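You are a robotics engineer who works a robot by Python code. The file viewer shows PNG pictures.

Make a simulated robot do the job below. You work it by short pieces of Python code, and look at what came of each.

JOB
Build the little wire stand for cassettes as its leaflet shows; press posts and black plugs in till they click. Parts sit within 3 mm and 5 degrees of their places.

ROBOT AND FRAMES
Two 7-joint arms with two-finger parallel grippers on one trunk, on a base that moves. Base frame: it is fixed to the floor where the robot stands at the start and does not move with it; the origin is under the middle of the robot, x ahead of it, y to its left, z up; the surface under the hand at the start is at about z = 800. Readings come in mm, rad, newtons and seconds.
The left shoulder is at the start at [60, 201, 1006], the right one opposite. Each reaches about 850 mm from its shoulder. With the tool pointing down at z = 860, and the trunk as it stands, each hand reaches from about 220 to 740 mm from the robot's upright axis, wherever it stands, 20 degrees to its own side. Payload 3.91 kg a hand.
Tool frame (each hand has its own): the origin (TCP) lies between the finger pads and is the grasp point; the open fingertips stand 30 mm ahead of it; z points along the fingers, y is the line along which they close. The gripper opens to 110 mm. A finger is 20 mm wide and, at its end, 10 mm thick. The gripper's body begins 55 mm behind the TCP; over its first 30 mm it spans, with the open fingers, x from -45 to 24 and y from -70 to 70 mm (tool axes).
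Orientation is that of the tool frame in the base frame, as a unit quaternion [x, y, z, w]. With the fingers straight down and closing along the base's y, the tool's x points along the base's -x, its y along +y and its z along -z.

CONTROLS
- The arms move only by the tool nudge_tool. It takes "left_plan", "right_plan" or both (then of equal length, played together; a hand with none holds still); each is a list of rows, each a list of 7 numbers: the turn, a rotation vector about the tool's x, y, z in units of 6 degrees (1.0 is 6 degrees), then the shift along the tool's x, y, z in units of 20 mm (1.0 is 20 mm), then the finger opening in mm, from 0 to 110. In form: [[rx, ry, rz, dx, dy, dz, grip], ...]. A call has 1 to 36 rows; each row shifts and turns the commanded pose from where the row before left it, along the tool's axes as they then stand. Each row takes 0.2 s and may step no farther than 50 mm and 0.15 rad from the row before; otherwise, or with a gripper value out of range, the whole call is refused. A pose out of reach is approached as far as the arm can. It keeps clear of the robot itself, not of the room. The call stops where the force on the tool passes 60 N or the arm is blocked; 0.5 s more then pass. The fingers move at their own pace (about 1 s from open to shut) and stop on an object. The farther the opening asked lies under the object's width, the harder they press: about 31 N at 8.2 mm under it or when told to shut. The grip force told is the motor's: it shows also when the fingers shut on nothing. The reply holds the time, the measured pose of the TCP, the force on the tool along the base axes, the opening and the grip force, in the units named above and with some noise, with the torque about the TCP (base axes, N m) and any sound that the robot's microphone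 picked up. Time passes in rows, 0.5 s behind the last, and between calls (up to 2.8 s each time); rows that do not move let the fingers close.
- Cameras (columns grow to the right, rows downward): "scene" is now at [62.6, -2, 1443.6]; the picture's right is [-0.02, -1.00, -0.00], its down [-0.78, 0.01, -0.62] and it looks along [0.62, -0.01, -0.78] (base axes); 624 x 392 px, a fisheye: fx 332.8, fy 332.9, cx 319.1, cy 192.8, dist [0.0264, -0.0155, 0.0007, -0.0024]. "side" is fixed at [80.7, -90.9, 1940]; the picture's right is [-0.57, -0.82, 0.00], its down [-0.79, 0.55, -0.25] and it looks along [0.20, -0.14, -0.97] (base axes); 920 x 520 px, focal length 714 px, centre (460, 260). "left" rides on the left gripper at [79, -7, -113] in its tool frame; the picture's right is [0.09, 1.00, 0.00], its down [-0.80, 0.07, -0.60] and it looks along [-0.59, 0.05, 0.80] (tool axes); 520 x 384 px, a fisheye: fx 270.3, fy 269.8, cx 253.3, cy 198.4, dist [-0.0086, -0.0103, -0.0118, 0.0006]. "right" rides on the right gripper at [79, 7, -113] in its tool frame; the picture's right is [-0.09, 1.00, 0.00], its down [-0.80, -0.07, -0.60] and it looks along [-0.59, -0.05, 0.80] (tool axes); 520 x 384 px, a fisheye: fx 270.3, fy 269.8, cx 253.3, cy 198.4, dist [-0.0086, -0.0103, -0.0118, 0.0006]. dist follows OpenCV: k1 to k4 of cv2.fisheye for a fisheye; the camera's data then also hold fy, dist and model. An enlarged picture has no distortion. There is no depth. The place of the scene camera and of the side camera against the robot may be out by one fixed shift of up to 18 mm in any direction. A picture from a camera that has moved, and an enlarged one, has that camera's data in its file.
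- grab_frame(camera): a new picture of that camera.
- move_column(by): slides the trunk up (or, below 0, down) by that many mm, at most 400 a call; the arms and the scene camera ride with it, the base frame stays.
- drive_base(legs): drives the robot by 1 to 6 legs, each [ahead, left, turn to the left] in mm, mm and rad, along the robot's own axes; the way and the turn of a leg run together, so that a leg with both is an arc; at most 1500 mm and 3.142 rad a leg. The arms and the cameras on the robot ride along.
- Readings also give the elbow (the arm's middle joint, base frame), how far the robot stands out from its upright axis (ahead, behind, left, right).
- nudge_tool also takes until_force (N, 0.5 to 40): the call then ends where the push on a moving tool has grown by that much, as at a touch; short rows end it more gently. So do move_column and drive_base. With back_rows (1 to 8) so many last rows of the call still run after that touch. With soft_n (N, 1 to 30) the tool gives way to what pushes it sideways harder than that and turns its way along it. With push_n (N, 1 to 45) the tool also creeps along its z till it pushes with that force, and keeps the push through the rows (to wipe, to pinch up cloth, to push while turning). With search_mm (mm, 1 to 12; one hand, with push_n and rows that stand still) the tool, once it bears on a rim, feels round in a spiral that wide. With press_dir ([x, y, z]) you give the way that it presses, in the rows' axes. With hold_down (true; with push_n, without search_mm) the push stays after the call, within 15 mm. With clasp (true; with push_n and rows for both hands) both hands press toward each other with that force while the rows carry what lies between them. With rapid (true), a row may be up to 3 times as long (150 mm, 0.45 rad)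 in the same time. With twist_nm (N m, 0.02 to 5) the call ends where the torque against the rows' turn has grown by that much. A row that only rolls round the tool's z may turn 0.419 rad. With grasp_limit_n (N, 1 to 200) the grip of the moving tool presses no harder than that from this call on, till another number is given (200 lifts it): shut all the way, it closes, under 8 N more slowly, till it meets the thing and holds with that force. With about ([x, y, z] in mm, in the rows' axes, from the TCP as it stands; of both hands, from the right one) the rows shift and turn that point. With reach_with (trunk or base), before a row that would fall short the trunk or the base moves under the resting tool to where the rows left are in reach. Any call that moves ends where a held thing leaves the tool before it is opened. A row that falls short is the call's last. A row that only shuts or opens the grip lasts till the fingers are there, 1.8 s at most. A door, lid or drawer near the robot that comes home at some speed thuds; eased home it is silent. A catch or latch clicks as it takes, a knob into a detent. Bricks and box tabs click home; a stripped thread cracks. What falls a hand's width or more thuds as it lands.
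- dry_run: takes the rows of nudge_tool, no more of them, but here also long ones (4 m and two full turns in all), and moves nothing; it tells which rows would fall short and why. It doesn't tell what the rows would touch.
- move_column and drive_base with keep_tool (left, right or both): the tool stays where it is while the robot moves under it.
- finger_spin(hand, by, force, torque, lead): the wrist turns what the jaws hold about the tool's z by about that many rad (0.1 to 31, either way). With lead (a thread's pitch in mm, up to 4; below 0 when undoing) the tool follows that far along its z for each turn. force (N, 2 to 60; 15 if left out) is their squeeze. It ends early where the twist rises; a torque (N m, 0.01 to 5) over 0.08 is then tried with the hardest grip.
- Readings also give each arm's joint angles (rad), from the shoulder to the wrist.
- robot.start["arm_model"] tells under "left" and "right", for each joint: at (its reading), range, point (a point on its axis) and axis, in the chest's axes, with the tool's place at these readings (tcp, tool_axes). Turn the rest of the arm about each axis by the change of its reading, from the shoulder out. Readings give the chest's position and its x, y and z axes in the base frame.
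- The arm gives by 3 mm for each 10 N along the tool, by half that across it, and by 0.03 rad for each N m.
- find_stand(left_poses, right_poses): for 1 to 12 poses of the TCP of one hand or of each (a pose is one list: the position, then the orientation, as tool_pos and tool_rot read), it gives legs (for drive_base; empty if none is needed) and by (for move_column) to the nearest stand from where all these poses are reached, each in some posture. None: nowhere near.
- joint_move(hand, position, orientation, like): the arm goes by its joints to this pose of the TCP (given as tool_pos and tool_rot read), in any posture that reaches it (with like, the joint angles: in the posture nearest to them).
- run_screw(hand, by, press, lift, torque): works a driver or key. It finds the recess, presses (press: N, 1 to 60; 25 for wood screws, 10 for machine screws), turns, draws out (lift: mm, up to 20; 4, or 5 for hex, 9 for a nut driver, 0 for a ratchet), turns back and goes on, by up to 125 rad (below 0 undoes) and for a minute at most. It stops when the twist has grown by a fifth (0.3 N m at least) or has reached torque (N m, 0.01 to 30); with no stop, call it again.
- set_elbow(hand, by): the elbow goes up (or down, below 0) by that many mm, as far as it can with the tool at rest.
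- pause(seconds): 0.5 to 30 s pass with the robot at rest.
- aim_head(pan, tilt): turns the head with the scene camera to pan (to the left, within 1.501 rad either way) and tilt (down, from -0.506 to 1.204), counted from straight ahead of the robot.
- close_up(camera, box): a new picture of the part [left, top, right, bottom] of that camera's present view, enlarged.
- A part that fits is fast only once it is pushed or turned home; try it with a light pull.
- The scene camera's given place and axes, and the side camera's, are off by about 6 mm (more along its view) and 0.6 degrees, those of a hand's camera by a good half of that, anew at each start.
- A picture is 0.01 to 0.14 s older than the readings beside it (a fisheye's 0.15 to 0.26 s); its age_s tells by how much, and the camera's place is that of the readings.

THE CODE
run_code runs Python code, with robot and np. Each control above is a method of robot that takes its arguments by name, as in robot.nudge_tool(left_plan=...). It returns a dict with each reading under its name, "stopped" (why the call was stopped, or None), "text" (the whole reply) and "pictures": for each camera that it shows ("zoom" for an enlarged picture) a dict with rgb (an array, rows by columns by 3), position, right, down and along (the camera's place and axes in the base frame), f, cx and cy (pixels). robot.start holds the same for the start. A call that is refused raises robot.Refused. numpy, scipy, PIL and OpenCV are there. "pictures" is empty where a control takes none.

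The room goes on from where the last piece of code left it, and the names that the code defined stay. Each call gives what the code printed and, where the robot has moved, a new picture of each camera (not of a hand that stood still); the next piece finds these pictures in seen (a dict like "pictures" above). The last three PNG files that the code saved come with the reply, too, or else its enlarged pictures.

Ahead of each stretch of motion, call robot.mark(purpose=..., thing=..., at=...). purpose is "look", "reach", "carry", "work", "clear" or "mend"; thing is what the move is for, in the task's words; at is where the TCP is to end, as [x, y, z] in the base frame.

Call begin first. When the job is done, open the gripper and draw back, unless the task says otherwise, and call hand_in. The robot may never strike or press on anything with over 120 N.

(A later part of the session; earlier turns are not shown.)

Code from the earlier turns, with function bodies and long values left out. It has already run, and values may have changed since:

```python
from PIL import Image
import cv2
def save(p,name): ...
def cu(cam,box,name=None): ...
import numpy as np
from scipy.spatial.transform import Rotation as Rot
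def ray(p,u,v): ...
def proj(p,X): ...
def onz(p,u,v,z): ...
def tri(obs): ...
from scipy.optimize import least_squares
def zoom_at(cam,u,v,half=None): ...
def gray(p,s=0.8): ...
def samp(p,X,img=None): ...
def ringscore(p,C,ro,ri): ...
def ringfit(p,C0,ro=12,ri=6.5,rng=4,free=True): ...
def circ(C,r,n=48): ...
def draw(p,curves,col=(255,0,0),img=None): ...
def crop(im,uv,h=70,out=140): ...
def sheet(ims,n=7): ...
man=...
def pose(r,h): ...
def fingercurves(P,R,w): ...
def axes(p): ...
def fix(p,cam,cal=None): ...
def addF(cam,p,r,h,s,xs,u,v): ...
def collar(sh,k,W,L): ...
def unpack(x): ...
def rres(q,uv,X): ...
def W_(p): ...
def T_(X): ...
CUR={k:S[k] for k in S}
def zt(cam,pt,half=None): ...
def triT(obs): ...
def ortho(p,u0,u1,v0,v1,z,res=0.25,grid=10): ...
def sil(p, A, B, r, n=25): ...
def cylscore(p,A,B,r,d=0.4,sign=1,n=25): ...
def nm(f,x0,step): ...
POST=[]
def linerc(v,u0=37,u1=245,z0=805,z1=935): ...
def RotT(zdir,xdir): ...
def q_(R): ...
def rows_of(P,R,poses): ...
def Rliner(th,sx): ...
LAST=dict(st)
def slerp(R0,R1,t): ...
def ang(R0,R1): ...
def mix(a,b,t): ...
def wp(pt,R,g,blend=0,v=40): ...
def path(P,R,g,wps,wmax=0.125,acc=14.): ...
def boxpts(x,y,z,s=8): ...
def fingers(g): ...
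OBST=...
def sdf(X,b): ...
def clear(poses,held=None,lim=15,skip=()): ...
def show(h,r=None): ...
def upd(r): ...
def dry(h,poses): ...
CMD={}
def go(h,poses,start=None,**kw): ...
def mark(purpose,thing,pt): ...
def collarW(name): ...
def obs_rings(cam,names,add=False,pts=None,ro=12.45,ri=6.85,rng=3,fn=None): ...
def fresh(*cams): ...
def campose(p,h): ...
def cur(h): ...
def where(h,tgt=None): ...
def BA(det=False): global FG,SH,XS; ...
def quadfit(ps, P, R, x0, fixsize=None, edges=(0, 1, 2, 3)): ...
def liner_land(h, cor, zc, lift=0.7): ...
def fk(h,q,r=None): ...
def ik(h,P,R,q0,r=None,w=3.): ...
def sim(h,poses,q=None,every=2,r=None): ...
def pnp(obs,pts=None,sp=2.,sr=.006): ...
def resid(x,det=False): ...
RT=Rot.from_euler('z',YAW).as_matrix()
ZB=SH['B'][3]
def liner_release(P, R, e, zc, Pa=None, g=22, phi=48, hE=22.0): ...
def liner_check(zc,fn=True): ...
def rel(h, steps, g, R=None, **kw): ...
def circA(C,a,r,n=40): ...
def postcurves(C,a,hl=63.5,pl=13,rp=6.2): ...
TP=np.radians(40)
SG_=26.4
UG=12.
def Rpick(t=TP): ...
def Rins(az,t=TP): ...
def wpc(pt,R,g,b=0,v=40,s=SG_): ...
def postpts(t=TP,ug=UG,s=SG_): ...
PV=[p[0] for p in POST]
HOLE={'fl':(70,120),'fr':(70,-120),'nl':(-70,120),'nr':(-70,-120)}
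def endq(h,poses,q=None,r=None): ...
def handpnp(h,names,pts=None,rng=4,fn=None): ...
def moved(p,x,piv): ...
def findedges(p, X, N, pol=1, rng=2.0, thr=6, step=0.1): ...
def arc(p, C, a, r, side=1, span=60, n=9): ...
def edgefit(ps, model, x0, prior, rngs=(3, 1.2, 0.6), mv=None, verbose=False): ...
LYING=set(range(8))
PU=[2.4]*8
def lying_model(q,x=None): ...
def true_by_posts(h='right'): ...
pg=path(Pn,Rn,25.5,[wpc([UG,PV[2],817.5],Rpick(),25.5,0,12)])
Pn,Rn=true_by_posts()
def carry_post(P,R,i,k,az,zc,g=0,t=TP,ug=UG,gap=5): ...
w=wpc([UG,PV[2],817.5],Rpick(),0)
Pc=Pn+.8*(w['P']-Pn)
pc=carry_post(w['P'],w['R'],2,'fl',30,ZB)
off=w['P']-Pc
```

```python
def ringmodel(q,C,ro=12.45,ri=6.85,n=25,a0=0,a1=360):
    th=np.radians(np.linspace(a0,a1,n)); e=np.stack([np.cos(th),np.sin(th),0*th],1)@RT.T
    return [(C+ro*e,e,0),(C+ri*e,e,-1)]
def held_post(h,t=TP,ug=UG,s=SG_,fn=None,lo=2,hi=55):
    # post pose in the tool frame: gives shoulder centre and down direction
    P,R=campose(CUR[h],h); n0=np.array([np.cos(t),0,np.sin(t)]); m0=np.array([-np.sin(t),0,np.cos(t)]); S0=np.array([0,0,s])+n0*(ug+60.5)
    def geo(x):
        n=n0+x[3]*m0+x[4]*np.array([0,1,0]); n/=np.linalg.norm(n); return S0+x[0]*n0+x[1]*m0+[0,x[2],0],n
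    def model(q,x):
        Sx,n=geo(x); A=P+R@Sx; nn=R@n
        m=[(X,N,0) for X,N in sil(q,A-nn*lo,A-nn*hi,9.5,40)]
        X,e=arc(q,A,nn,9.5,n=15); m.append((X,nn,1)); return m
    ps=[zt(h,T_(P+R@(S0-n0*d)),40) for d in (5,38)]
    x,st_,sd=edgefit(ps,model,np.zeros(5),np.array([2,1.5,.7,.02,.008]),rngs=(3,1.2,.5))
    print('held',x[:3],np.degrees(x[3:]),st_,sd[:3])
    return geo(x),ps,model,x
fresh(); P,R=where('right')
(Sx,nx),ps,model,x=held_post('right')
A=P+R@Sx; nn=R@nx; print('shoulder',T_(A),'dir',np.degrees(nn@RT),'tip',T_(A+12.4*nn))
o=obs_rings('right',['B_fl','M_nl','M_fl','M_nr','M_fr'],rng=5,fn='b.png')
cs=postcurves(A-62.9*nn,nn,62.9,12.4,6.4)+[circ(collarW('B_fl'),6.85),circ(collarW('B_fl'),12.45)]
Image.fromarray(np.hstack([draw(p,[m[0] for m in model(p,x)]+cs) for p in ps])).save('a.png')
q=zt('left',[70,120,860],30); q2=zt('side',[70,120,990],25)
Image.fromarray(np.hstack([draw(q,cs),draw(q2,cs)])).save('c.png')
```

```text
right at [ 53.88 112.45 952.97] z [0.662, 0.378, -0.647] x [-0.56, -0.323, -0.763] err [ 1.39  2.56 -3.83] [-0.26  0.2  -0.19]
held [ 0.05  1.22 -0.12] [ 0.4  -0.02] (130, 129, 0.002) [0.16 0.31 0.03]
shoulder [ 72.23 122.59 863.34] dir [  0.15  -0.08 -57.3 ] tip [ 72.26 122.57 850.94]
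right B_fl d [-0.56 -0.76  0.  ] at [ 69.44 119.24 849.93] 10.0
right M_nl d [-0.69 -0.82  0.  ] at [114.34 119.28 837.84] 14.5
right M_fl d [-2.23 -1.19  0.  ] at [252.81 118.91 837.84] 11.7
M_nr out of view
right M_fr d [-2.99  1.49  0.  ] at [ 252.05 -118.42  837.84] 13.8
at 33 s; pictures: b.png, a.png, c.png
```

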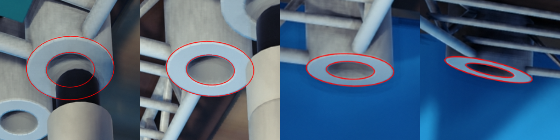

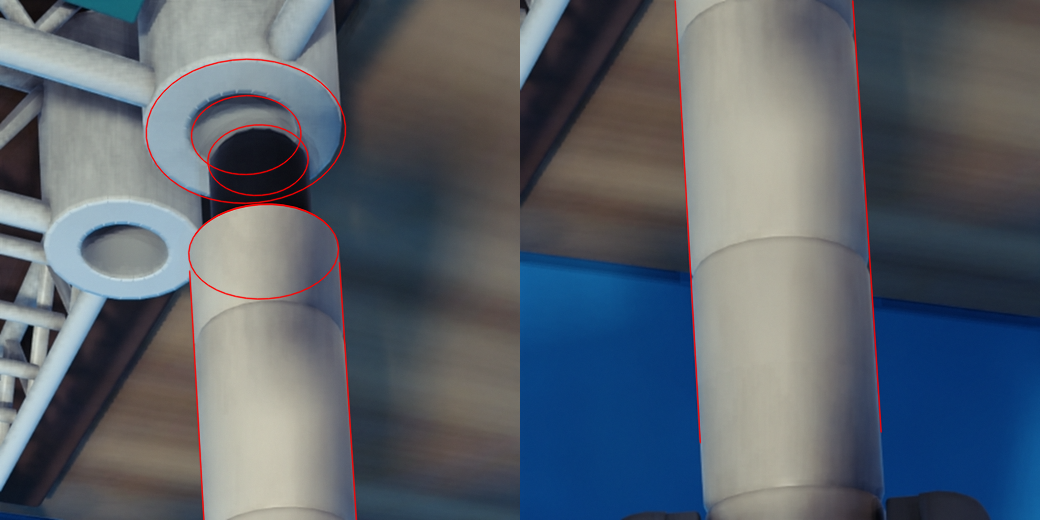

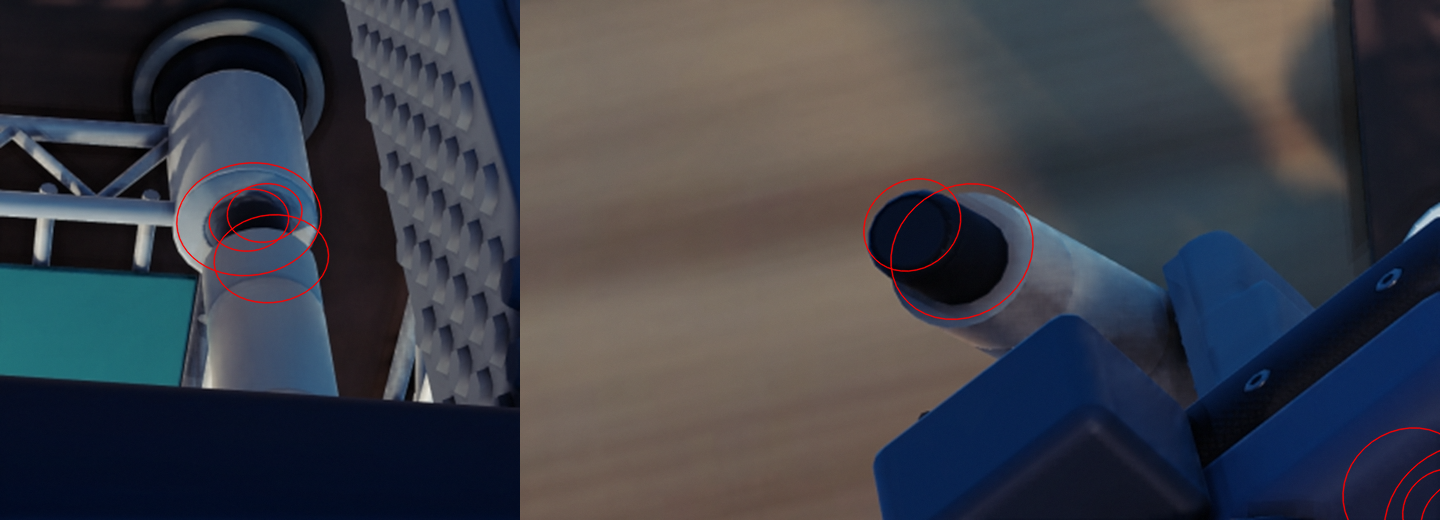

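```python
RINGS={n:T_(collarW(n)) for n in man}
def rings_true(h,names,pts=None,fn=None,rng=4,quiet=True):
    pts=pts or RINGS; P,R=campose(CUR[h],h); ps=[]; own={}
    for n in names:
        uv=proj(fix(CUR[h],h),W_(pts[n]))[0]
        if not(12<uv[0]<508 and 12<uv[1]<372): continue
        q=fix(zoom_at(h,*uv),h); q['_n']=n; ps.append(q)
    # coarse start from ring centres
    ob=[]
    for q in ps:
        C,_,_,sc=ringfit(q,W_(pts[q['_n']]),12.45,6.85,rng,free=False)
        if sc>8: ob.append((q,proj(q,C)[0]))
    pri=np.array([1.5,1.5,1.5,.003,.003,.003])
    x0=least_squares(lambda x:np.r_[np.concatenate([rres(moved(q,x,P),uv,W_(pts[q['_n']]))/.15 for q,uv in ob]),x/pri],np.zeros(6),x_scale=pri,loss='soft_l1').x
    ps=[q for q,_ in ob]
    x,st_,sd=edgefit(ps,lambda q,x:ringmodel(q,W_(pts[q['_n']])),x0,pri,rngs=(.8,.5),mv=lambda p,x:moved(p,x,P))
    print(h,[q['_n'] for q in ps],'true-reported',x[:3]@RT,np.degrees(x[3:])@RT,st_,sd[:3])
    if fn: Image.fromarray(sheet([cv2.resize(draw(moved(q,x,P),[m[0] for m in ringmodel(q,W_(pts[q['_n']]))]),(347,347),interpolation=cv2.INTER_AREA) for q in ps],len(ps))).save(fn)
    return P+x[:3],Rot.from_rotvec(x[3:]).as_matrix()@R,x
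Pn,Rn,xr=rings_true('right',['B_fl','M_nl','M_fl','M_nr','M_fr','B_fr'],fn='a.png')
A=Pn+Rn@Sx; nn=Rn@nx; print('shoulder',T_(A),'dir',np.degrees(nn@RT),'tip',T_(A+12.4*nn))
cs=postcurves(A-62.9*nn,nn,62.9,12.4,6.4)+[circ(collarW('B_fl'),6.85),circ(collarW('B_fl'),12.45)]
Pl,Rl,xl=rings_true('left',['B_fl','B_nl','M_fl'],fn='b.png')
Image.fromarray(np.hstack([draw(moved(q,xl,campose(CUR['left'],'left')[0]),cs),draw(q2,cs)])).save('c.png')
```

```text
right ['B_fl', 'M_nl', 'M_fl'] true-reported [-0.98  0.14  0.99] [-0.02 -0.04  0.13] (110, 104, 0.049) [0.29 0.21 0.29]
shoulder [ 71.29 122.73 864.33] dir [  0.2   -0.11 -57.3 ] tip [ 71.33 122.7  851.93]
left ['B_fl', 'B_nl', 'M_fl'] true-reported [ 1.04  0.41 -0.73] [ 0.15  0.09 -0.03] (106, 90, 0.103) [0.26 0.4  0.41]
at 33 s; pictures: a.png, b.png, c.png
```

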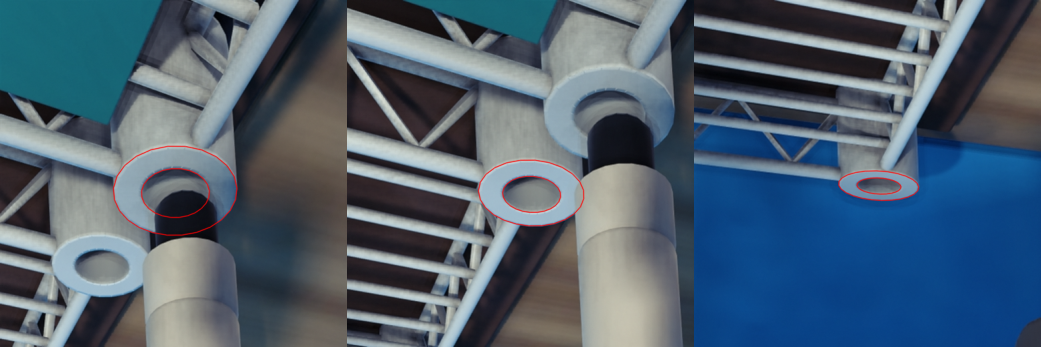

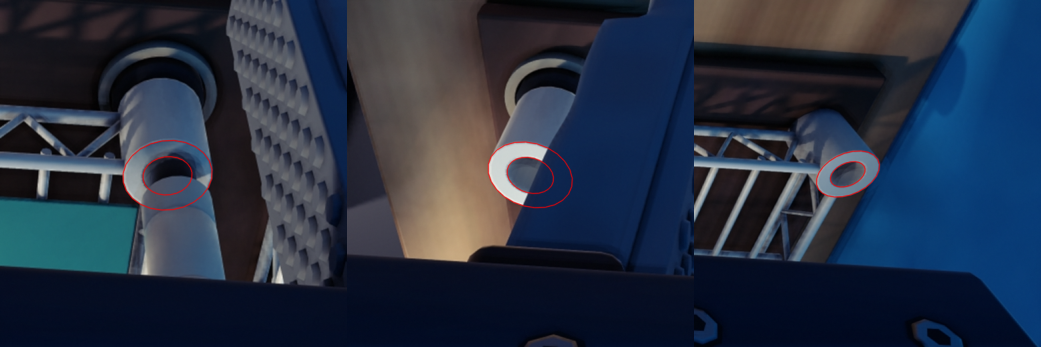

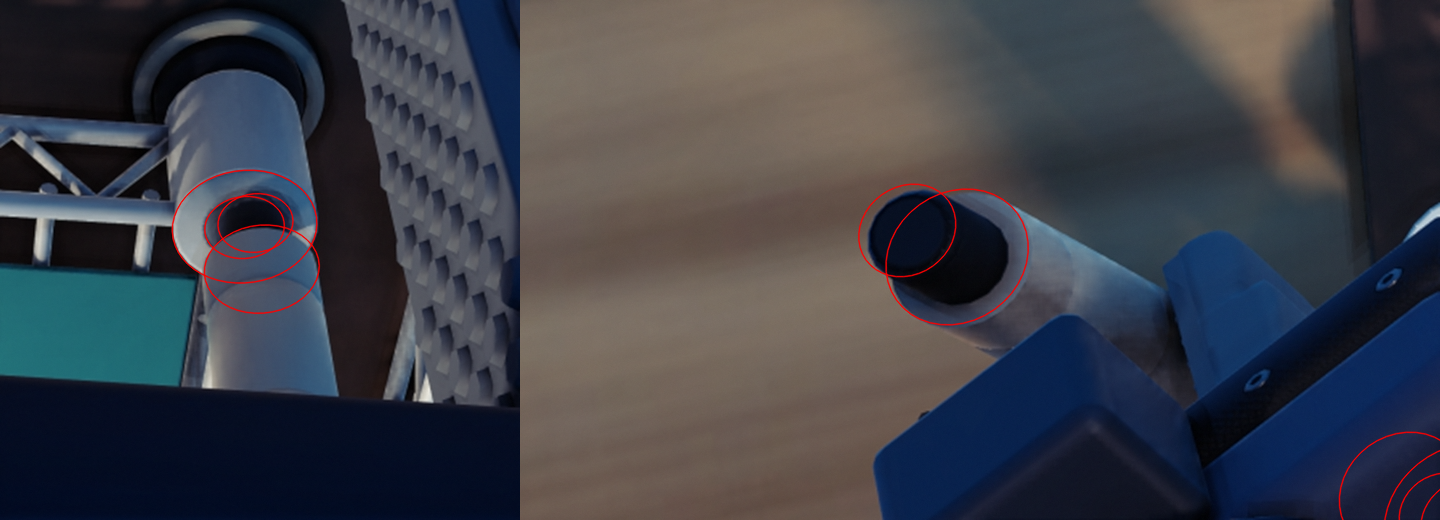

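```python
CMD['right']=(Pn,Rn)
mark('work','first post',T_(Pn)+[-1.3,-2.5,-14.4])
r=rel('right',[[-1.3,-2.5,0],[0,0,-1]]+[[0,0,-2]]*7,0,until_force=6)
def post_now(names,fn=None,pts=None,t=TP,ug=UG,s=SG_):
    fresh(); (Sx,nx),ps,model,x=held_post('right',t,ug,s)
    Pn,Rn,xr=rings_true('right',names,pts=pts)
    A=Pn+Rn@Sx; nn=Rn@nx; print('shoulder',T_(A),'lean deg',np.degrees(nn@RT)[:2],'tip',T_(A+12.4*nn))
    P,R=campose(CUR['right'],'right'); cs=postcurves(A-62.9*nn,nn,62.9,12.4,6.4)
    C=W_((pts or RINGS)[names[0]]); cs+=[circ(C,6.85),circ(C,12.45)]
    save(ps[0],'raw.png'); Image.fromarray(np.hstack([draw(moved(ps[0],xr,P),cs),np.asarray(ps[0]['rgb']).astype(np.uint8)])).save(fn or 'a.png')
    import os; os.remove('raw.png')
    return Pn,Rn,A,nn
Pn,Rn,A,nn=post_now(['B_fl','M_nl','M_fl','M_fr'])
```

```text
t 34.8 stopped stopped in row 6 (right hand): the force on the tool changed by as much as was asked; the commanded pose now lies on the row's line, as far along as the tool got | right joints allow a turn about the tool's z of: [2.793, -4.363] / stopped in row 6 (right hand): the force on the tool changed by as much as was asked; the commanded pose now lies on the row's line, as far along as the tool got
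right T [ 53.49 109.66 953.  ] z [ 0.67  0.38 -0.64] x [-0.56 -0.32 -0.77] w 17.5 gf 31.7 F [ 0.59 -0.62  0.9 ] M [ 0.03 -0.03 -0.04] q [-0.942, 1.141, -0.312, 1.148, -0.935, 0.585, 1.33]
held [-0.04  1.07 -0.11] [ 0.29 -0.02] (130, 128, 0.003) [0.16 0.33 0.03]
right ['B_fl', 'M_nl', 'M_fl'] true-reported [-1.41  1.07 -0.15] [-0.21 -0.14  0.11] (105, 94, 0.064) [0.32 0.28 0.28]
shoulder [ 70.99 118.57 862.37] lean deg [ 0.63 -0.31] tip [ 71.13 118.5  849.97]
at 35 s; pictures: scene, right, side, a.png
```

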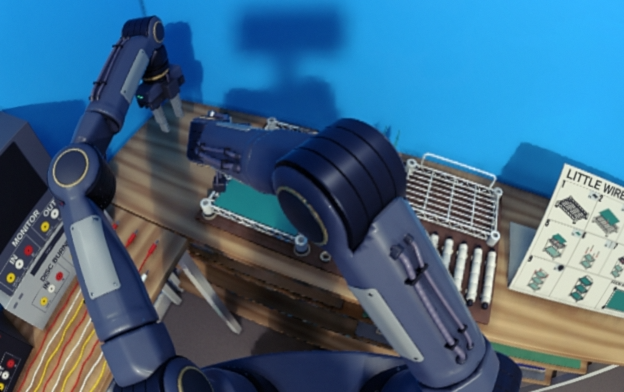

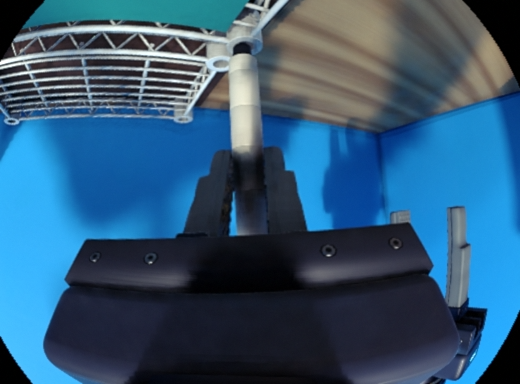

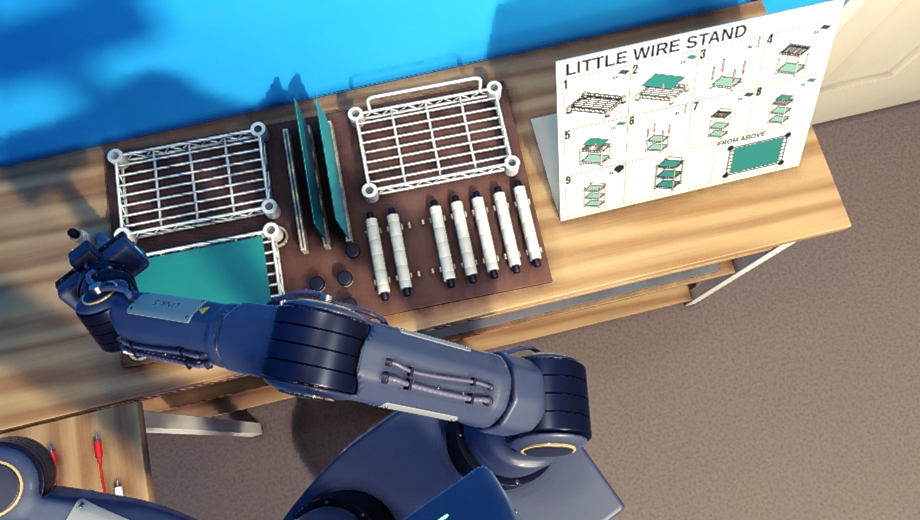

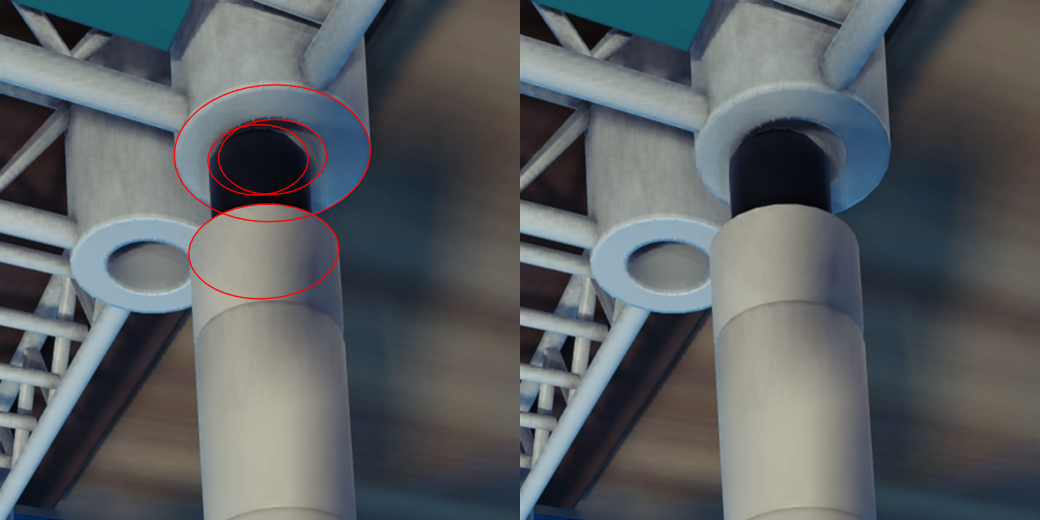

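```python
def down_dir(h): return (CMD[h][1].T@[0,0,-1]).tolist()
CMD['right']=(Pn,Rn)
r=rel('right',[[-.37,.5,0]]*3+[[0,0,0]]*2,0,push_n=4,press_dir=down_dir('right'))
Pn,Rn,A,nn=post_now(['B_fl','M_nl','M_fl','M_fr'])
```

```text
t 36.2 stopped None | right joints allow a turn about the tool's z of: [2.793, -4.363]
right T [ 52.1  111.89 952.2 ] z [ 0.67  0.38 -0.64] x [-0.56 -0.32 -0.76] w 17.5 gf 30.8 F [-0.08  0.18 -0.6 ] M [-0.01  0.01 -0.01] q [-0.942, 1.148, -0.312, 1.141, -0.934, 0.588, 1.33]
held [-0.02  1.09 -0.12] [ 0.28 -0.02] (129, 128, 0.002) [0.16 0.32 0.03]
right ['B_fl', 'M_nl'] true-reported [-1.05  0.37  3.1 ] [-0.38 -0.39  0.12] (66, 57, 0.067) [0.41 0.37 0.46]
shoulder [ 70.76 118.67 862.54] lean deg [ 0.77 -0.55] tip [ 70.92 118.55 850.15]
at 36 s; pictures: scene, side, a.png
```

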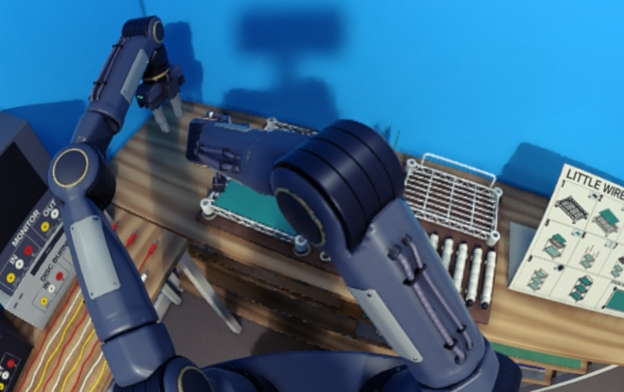

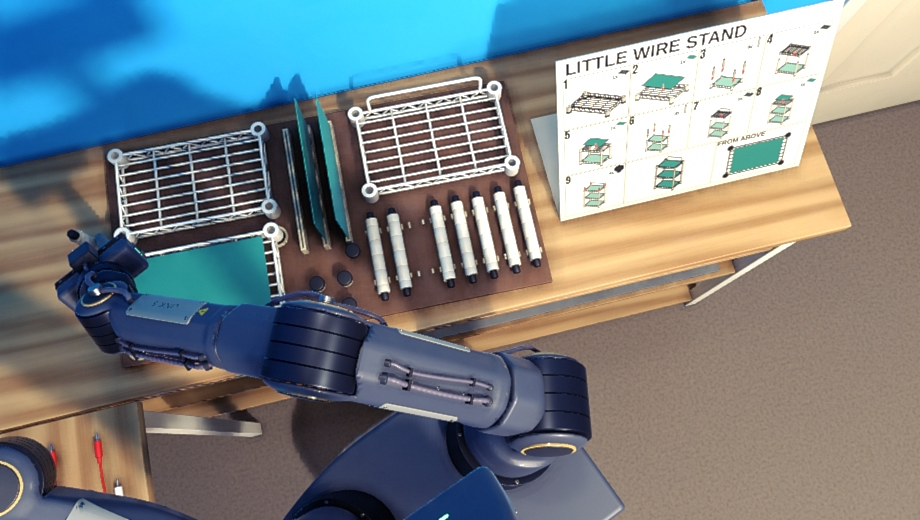

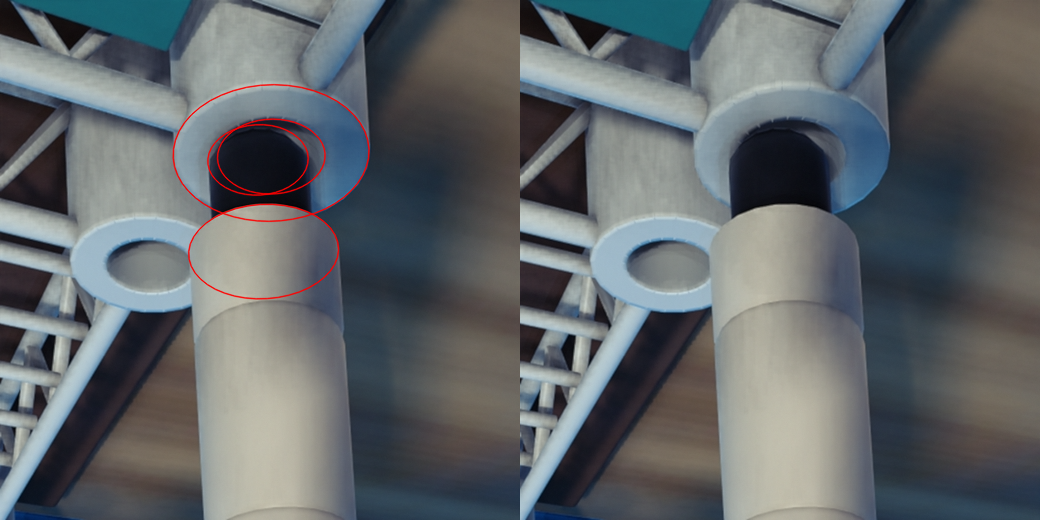

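```python
print(r['text'])
print(CUR['right']['position'],CUR['right']['age_s'])
Pn,Rn,A,nn=post_now(['B_fl','M_nl','M_fl','M_fr'])
print(CUR['right']['position'],CUR['right']['age_s']); where('right')
```

```text
time_s: 36.2
left_tool_pos: [641.4, 338.0, 1000.1]
left_tool_rot: [0.837, 0.548, 0.001, 0.003]
left_wrist_force: [0.0, 0.2, 0.1]
left_mean force: [-0.22, -0.19, -0.26]
left_wrist_torque: [0.02, 0.03, -0.03]
left_width: 43.1
left_finger_force: 0.1
left_joint angles: [0.36, 1.063, 1.162, 0.552, -1.326, 1.838, -1.915]
left_elbow: [339.4, 355.9, 1123.0]
right_tool_pos: [605.9, 198.3, 952.2]
right_tool_rot: [-0.052, 0.905, 0.022, 0.421]
right_wrist_force: [0.0, 0.2, -0.6]
right_mean force: [-0.18, -0.97, 2.53]
right_wrist_torque: [-0.01, 0.01, -0.01]
right_width: 17.5
right_finger_force: 30.8
right_joint angles: [-0.942, 1.148, -0.312, 1.141, -0.934, 0.588, 1.33]
right_elbow: [239.9, -14.6, 1219.7]
right joints allow a turn about the tool's z of: [2.793, -4.363]
trunk travel left (down, up): [-449.0, 141.0]
robot x, y, heading: [-0.1, 2.4, 0.005]
stands out: [701.0, 287.0, 437.0, 297.0]
chest position: [3.1, 1.7, 1004.4]
chest axes: [[1.0, 0.0001, -0.0027], [-0.0001, 1.0, -0.0016], [0.0027, 0.0016, 1.0]]
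head pan, tilt: [-0.017, 0.901]
[468.8 187.  963.8] 0.231
held [-0.05  1.03 -0.11] [ 0.17 -0.01] (129, 128, 0.002) [0.16 0.31 0.03]
right ['B_fl', 'M_nl'] true-reported [-0.95  0.48  3.01] [-0.42 -0.4   0.13] (65, 57, 0.06) [0.43 0.39 0.47]
shoulder [ 70.82 118.7  862.48] lean deg [ 0.68 -0.63] tip [ 70.97 118.56 850.08]
[468.8 187.  963.8] 0.231
right at [ 52.48 108.81 948.84] z [0.666, 0.378, -0.643] x [-0.556, -0.324, -0.766] err [ 1.67 -1.41 -2.92] [ 0.15  0.24 -0.15]
at 36 s; pictures: a.png
```

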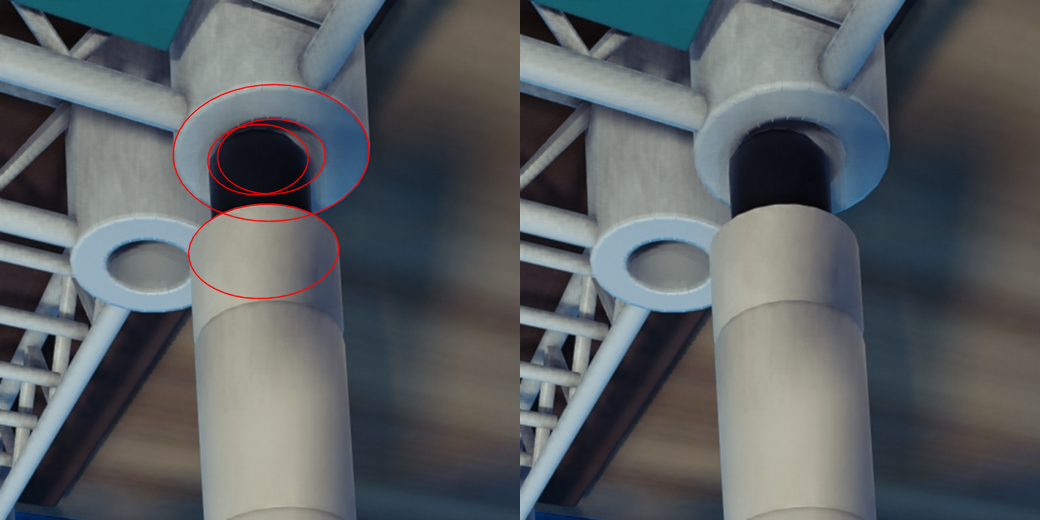

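```python
r=rel('right',[[0,0,0]]*3,0,push_n=20,press_dir=down_dir('right'),search_mm=4)
print(r['text'])
Pn,Rn,A,nn=post_now(['B_fl','M_nl','M_fl','M_fr'])
```

```text
t 38.4 stopped stopped in row 3 (right hand): it sank and bears again, or is held from two sides; the commanded pose is now the measured one | right joints allow a turn about the tool's z of: [2.793, -4.363] / the right tool went since the first touch: [1.2, -0.3, -0.8] / heard: snap / stopped in row 3 (right hand): it sank and bears again, or is held from two sides; the commanded pose is now the measured one
right T [ 52.48 110.75 939.6 ] z [ 0.67  0.38 -0.64] x [-0.55 -0.32 -0.77] w 17.5 gf 31.0 F [0.1  0.26 1.  ] M [-0.01  0.01  0.  ] q [-0.949, 1.168, -0.335, 1.152, -0.944, 0.559, 1.365]
time_s: 38.4
left_tool_pos: [641.1, 337.8, 1000.5]
left_tool_rot: [0.837, 0.548, 0.001, 0.003]
left_wrist_force: [-0.1, 0.2, -0.6]
left_mean force: [0.2, -0.04, 0.16]
left_wrist_torque: [-0.02, -0.01, -0.02]
left_width: 43.1
left_finger_force: 0.1
left_joint angles: [0.36, 1.063, 1.162, 0.552, -1.326, 1.838, -1.915]
left_elbow: [336.5, 355.6, 1123.4]
right_tool_pos: [605.8, 197.1, 939.6]
right_tool_rot: [-0.053, 0.904, 0.024, 0.425]
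right_wrist_force: [0.2, 0.2, 1.0]
right_mean force: [0.97, -0.33, 3.48]
right_wrist_torque: [-0.01, 0.01, 0.0]
right_width: 17.5
right_finger_force: 31.0
right_joint angles: [-0.949, 1.168, -0.335, 1.152, -0.944, 0.559, 1.365]
right_elbow: [241.7, -10.1, 1214.7]
right joints allow a turn about the tool's z of: [2.793, -4.363]
the right tool went since the first touch: [1.2, -0.3, -0.8]
trunk travel left (down, up): [-449.0, 141.0]
robot x, y, heading: [-0.1, 2.4, 0.005]
stands out: [701.0, 287.0, 437.0, 297.0]
chest position: [2.9, 1.6, 1004.4]
chest axes: [[1.0, 0.0001, -0.0026], [-0.0001, 1.0, -0.0014], [0.0026, 0.0014, 1.0]]
head pan, tilt: [-0.017, 0.901]
heard: snap
stopped in row 3 (right hand): it sank and bears again, or is held from two sides; the commanded pose is now the measured one
held [0.03 0.66 0.11] [0.58 0.14] (126, 125, 0.002) [0.18 0.35 0.03]
right ['M_nl', 'M_fl'] true-reported [-0.85  0.67  0.09] [0.   0.03 0.17] (74, 68, 0.033) [0.54 0.22 0.45]
shoulder [ 71.02 120.69 849.6 ] lean deg [0.81 0.37] tip [ 71.19 120.77 837.2 ]
at 38 s; pictures: scene, right, side, a.png
```

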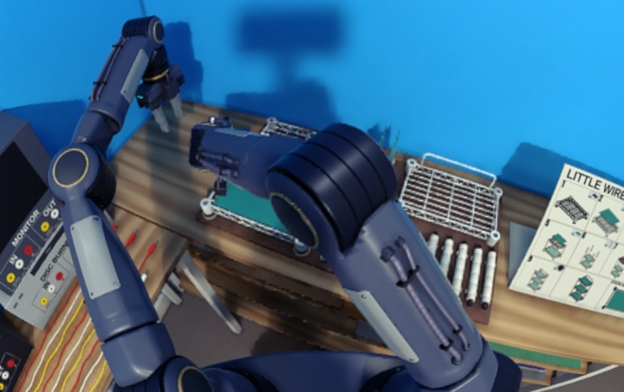

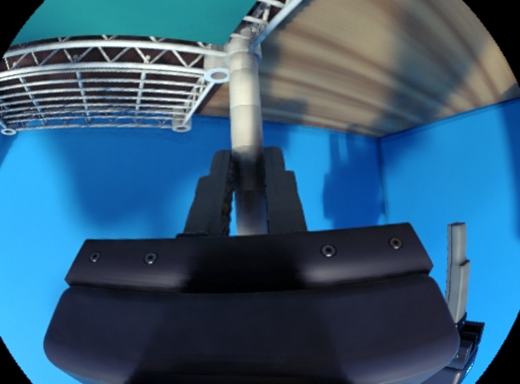

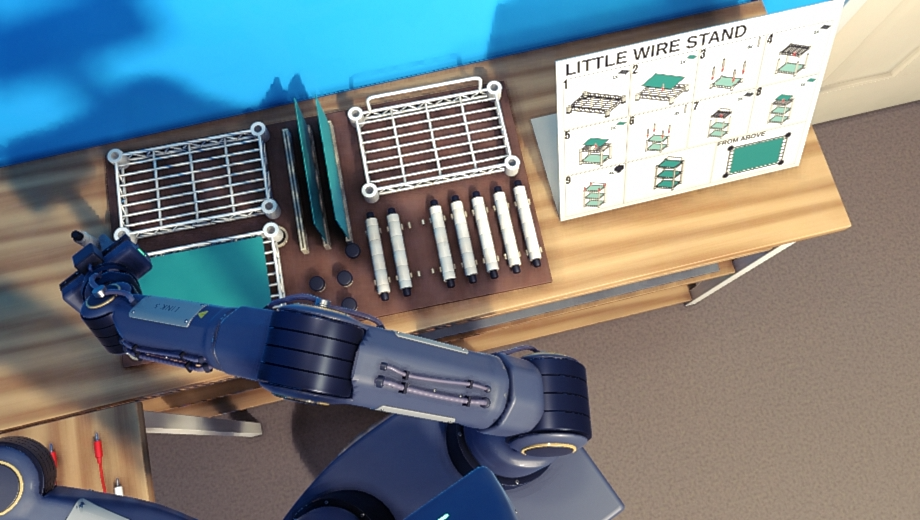

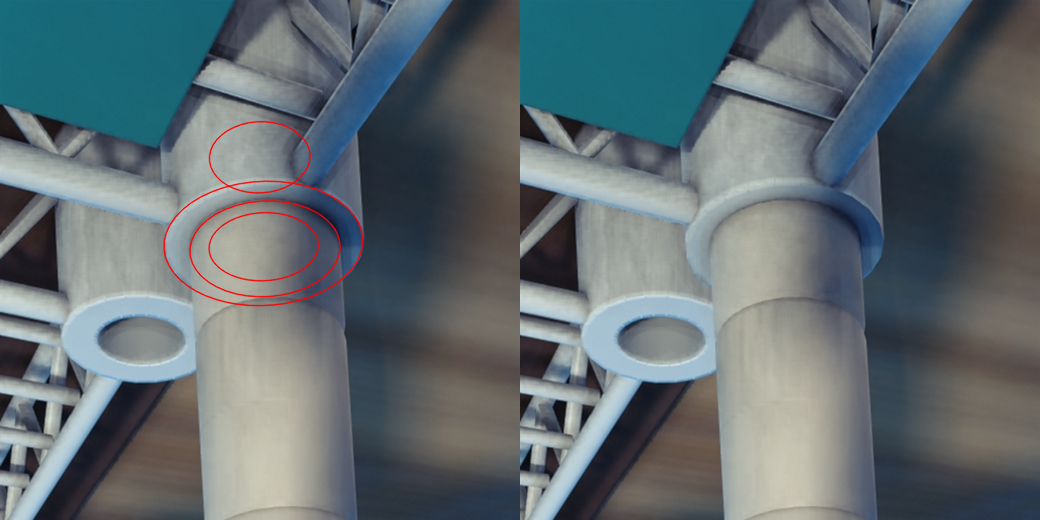

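```python
CMD['right']=(Pn,Rn)
r=rel('right',[[0,0,1]]*3+[[0,0,0]]*2,0,until_force=4)
print(r.get('right_mean force'))
Pn,Rn,A,nn=post_now(['B_fl','M_nl','M_fl','M_fr'])
```

```text
t 39.8 stopped stopped in row 5 (right hand): the force on the tool changed by as much as was asked; the commanded pose now lies on the row's line, as far along as the tool got | right joints allow a turn about the tool's z of: [2.793, -4.363] / stopped in row 5 (right hand): the force on the tool changed by as much as was asked; the commanded pose now lies on the row's line, as far along as the tool got
right T [ 53.78 111.53 942.4 ] z [ 0.66  0.38 -0.64] x [-0.56 -0.32 -0.77] w 17.5 gf 30.9 F [ 0.47 -0.34 -3.6 ] M [ 0.03  0.   -0.05] q [-0.946, 1.168, -0.332, 1.148, -0.941, 0.56, 1.358]
[-2.73, -1.35, -5.44]
held [0.05 0.82 0.22] [0.42 0.25] (124, 119, 0.005) [0.18 0.36 0.03]
right ['M_nl', 'M_fl'] true-reported [-0.93  0.43  0.47] [ 0.04 -0.1   0.17] (73, 68, 0.056) [0.54 0.22 0.45]
shoulder [ 71.36 121.06 850.8 ] lean deg [0.58 0.35] tip [ 71.48 121.13 838.4 ]
at 40 s; pictures: scene, side, a.png
```

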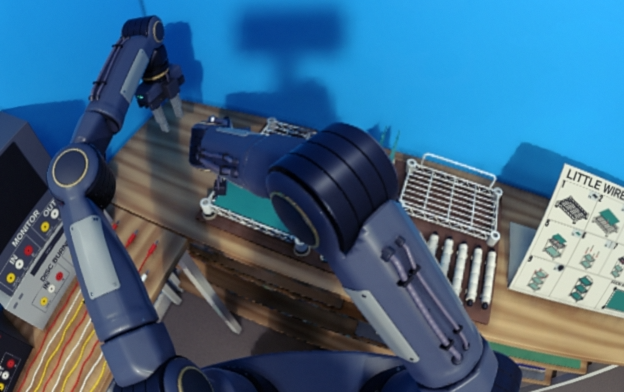

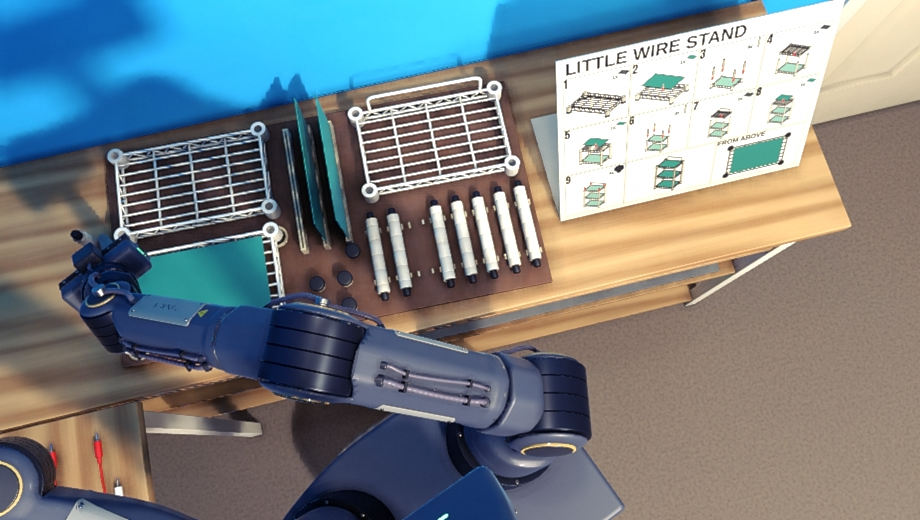

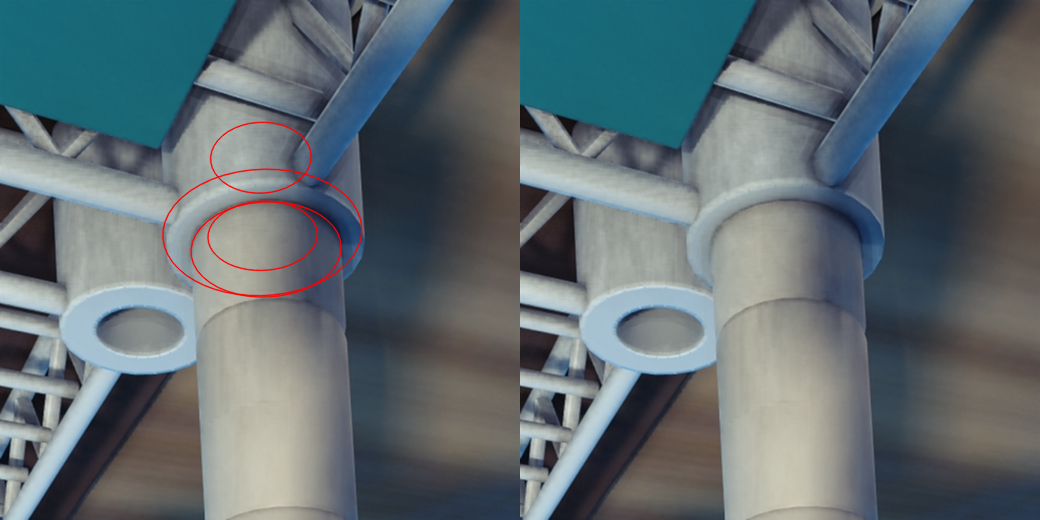

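```python
def anchor(h,Pn,Rn,k=.6):
    P,R=pose(LAST,h); CMD[h]=(P+k*(Pn-P),slerp(R,Rn,k))
def standing(k,zc): hu,hv=HOLE[k]; OBST['post_%s_%d'%(k,zc)]=((hu-9.5,hu+9.5),(hv-9.5,hv+9.5),(zc,zc+138.5))
def leave_post(i,k,zc,back=2.3,gn=25.5,tn=TP,ugn=UG,sn=SG_,dz=.5):
    P,R=CMD['right']; P1=P-[0,0,back]; Rp=Rpick(tn)
    first=[(P-[0,0,back*.6],R,0),(P1,R,0),(P1,R,gn+2)]
    zt_=T_(P1)[2]
    via={'fl':[-45,-100],'fr':[-45,-230],'nl':[-130,-120],'nr':[-90,-240]}[k]
    ws=[dict(P=P1-R[:,2]*55,R=R,g=gn+2,b=22,v=25),wpc([via[0],via[1],zt_+25],slerp(R,Rp,.3),gn+2,70),wpc([ugn-10,PV[i]+5,905],Rp,gn,25,s=sn),wpc([ugn,PV[i],850],Rp,gn,10,25,s=sn),wpc([ugn,PV[i],817.5+dz],Rp,gn,0,12,s=sn)]
    return first,path(P1,R,gn+2,ws)
anchor('right',Pn,Rn); standing('fl',ZB)
f,pl=leave_post(3,'fl',ZB)
print(len(pl),clear(pl[1:],lim=14),dry('right',f+pl))
```

```text
22 {('fing', 'post_fl_849'): (9.2, 0), ('fing', 'p3'): (3.2, 19), ('fing', 'p4'): (1.5, 20), ('fing', 'bench'): (2.8, 20)} every row is in reach
at 40 s; pictures: scene, side
```

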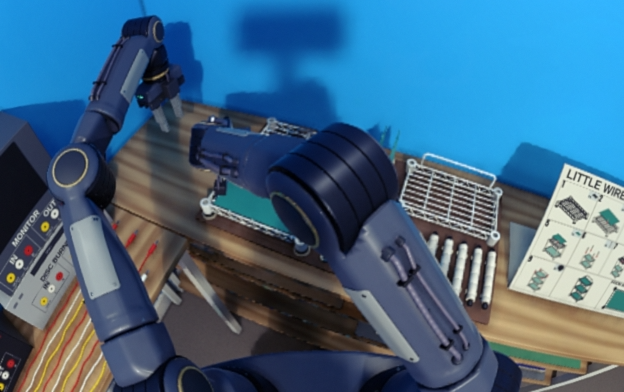

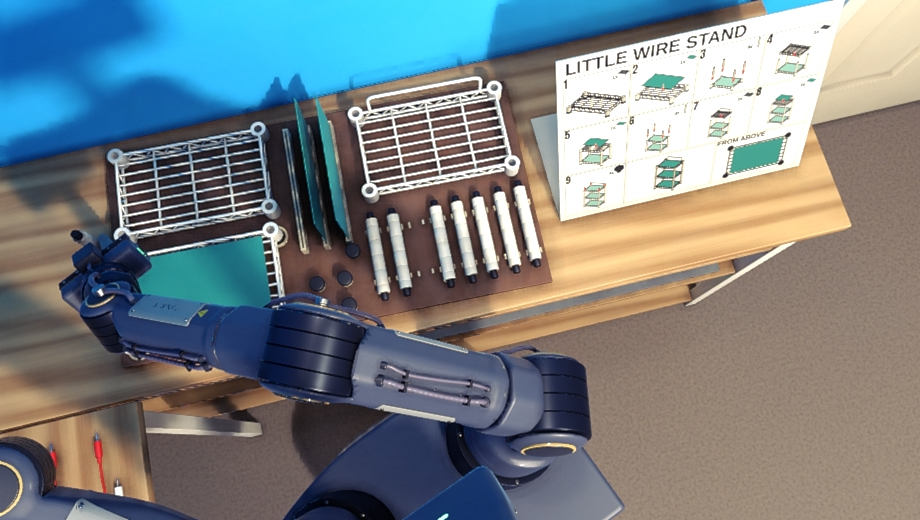

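```python
def do_leave(f,pl,thing,nxt):
    mark('clear',thing,T_(f[-1][0])); r=go('right',f,start=CMD['right'])
    if r['stopped']: return r
    mark('reach',nxt,T_(pl[-1][0])); return go('right',pl,start=CMD['right'])
r=do_leave(f,pl,'first post','second post')
Pn,Rn=true_by_posts()
fresh()
o=obs_rings('side',['B_nr','B_fr','B_nl','M_nr']); o=obs_rings('scene',['B_nr','B_fr','B_nl','M_nr'])
```

```text
t 40.9 stopped None | right joints allow a turn about the tool's z of: [2.793, -4.363]
 err [ 0.27 -0.85 -1.36] [-0.25 -0.07 -0.08]
right T [ 53.79 110.99 940.1 ] z [ 0.67  0.38 -0.64] x [-0.56 -0.32 -0.77] w 27.4 gf 0.0 F [-0.51  0.43  0.1 ] M [-0.01 -0.   -0.02] q [-0.944, 1.171, -0.33, 1.143, -0.941, 0.562, 1.354]
t 45.6 stopped None | right joints allow a turn about the tool's z of: [3.665, -4.189]
 err [-0.26 -1.63  1.43] [ 0.39 -0.    0.14]
right T [  30.91 -385.1   838.  ] z [-0.64  0.01 -0.77] x [-0.77 -0.01  0.64] w 25.7 gf 0.0 F [ 0.17 -0.14  5.4 ] M [-0.09  0.07 -0.01] q [0.068, 0.773, -0.218, 1.58, -0.028, 1.405, 0.255]
true-reported [-0.01  1.1   2.28] [0.12 0.   0.06] (240, 217, 0.007) [0.04 0.03 0.04] true-cmd [-0.27 -0.53  3.71] [ 0.51 -0.    0.2 ]
side B_nr d [0.64 0.72 0.  ] at [ -69.36 -119.28  849.93] 16.8
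side B_fr d [0.61 0.64 0.  ] at [  70.61 -119.36  849.93] 19.8
side B_nl d [0.61 0.69 0.  ] at [-69.39 120.69 849.93] 18.9
side M_nr d [-0.07 -0.07  0.  ] at [ 114.98 -119.97  837.84] 19.9
scene B_nr d [0.8  0.79 0.  ] at [ -69.2  -119.21  849.93] 14.5
scene B_fr d [0.77 0.78 0.  ] at [  70.77 -119.22  849.93] 16.4
scene B_nl d [0.65 0.7  0.  ] at [-69.35 120.7  849.93] 15.7
scene M_nr d [0.1  0.06 0.  ] at [ 115.15 -119.84  837.84] 16.3
at 46 s; pictures: scene, right, side, a.png
```

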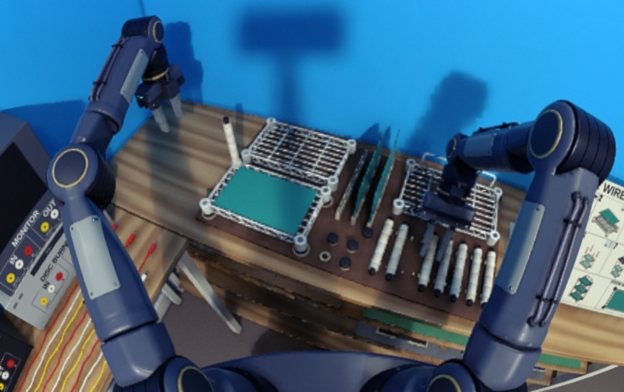

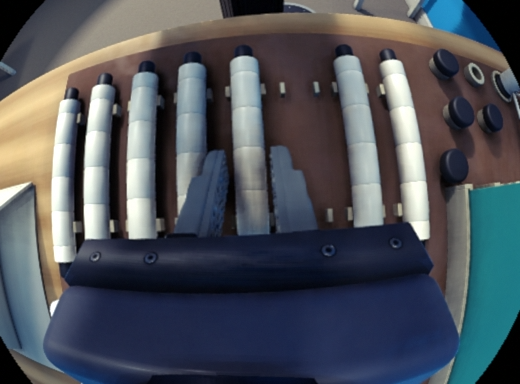

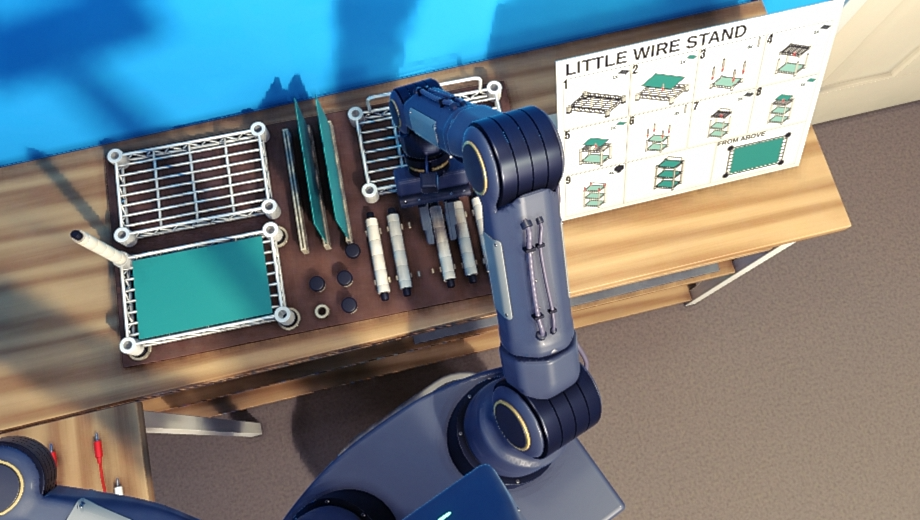

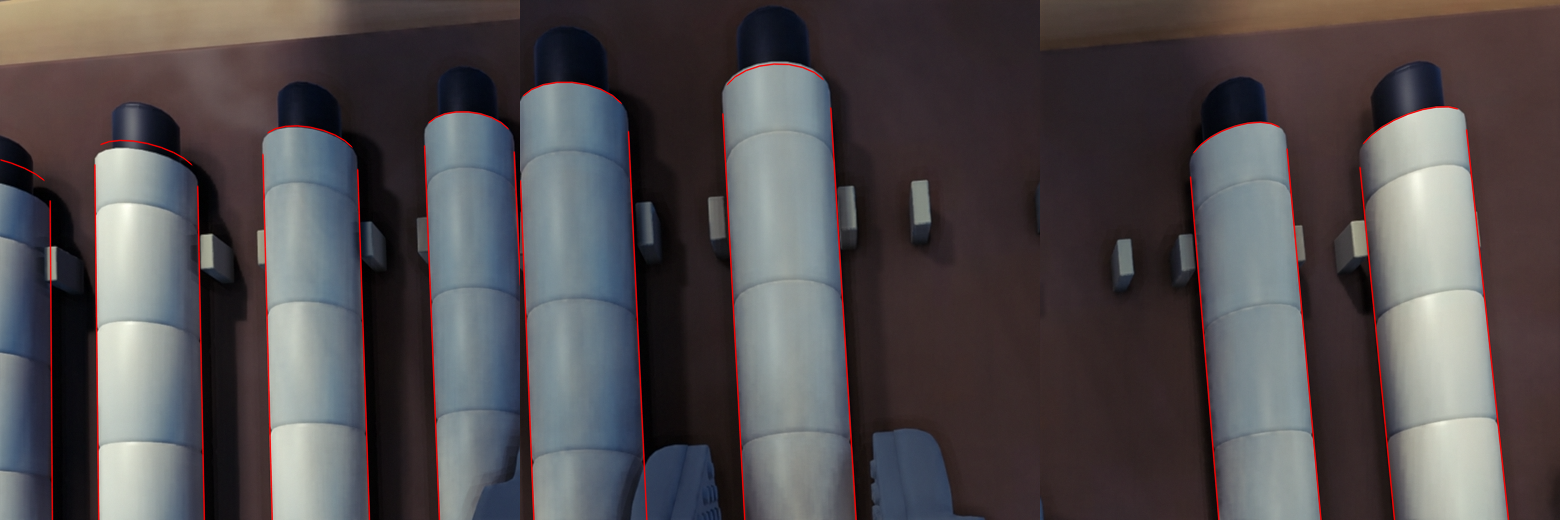

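```python
r=robot.pause(seconds=0.5); upd(r); show('right'); print(r.get('right_mean force'))
where('right')
Pn,Rn=true_by_posts()
q=zt('scene',T_(Pn+Rn@[0,0,30]),22); cs=fingercurves(Pn,Rn,LAST['right_width']); Image.fromarray(draw(q,cs)).save('b.png')
q=zt('side',T_(Pn+Rn@[0,0,30]),25); Image.fromarray(draw(q,cs)).save('c.png')
```

```text
t 46.1 stopped None | 
right T [  30.87 -385.01  838.  ] z [-0.64  0.   -0.77] x [-0.77 -0.01  0.64] w 25.7 gf 0.1 F [-1.06 -0.57  5.1 ] M [-0.06  0.07  0.01] q [0.068, 0.773, -0.218, 1.578, -0.028, 1.407, 0.257]
[0.14, 0.15, 4.62]
right at [  28.77 -387.16  839.57] z [-0.643, 0.002, -0.766] x [-0.766, -0.005, 0.643] err [-0.2  -1.6   1.34] [0.3  0.01 0.14]
true-reported [ 0.02  1.12 -1.65] [ 0.14 -0.08  0.07] (242, 218, 0.011) [0.04 0.03 0.04] true-cmd [-0.18 -0.48 -0.3 ] [ 0.43 -0.07  0.21]
at 46 s; pictures: scene, side, a.png, b.png, c.png
```

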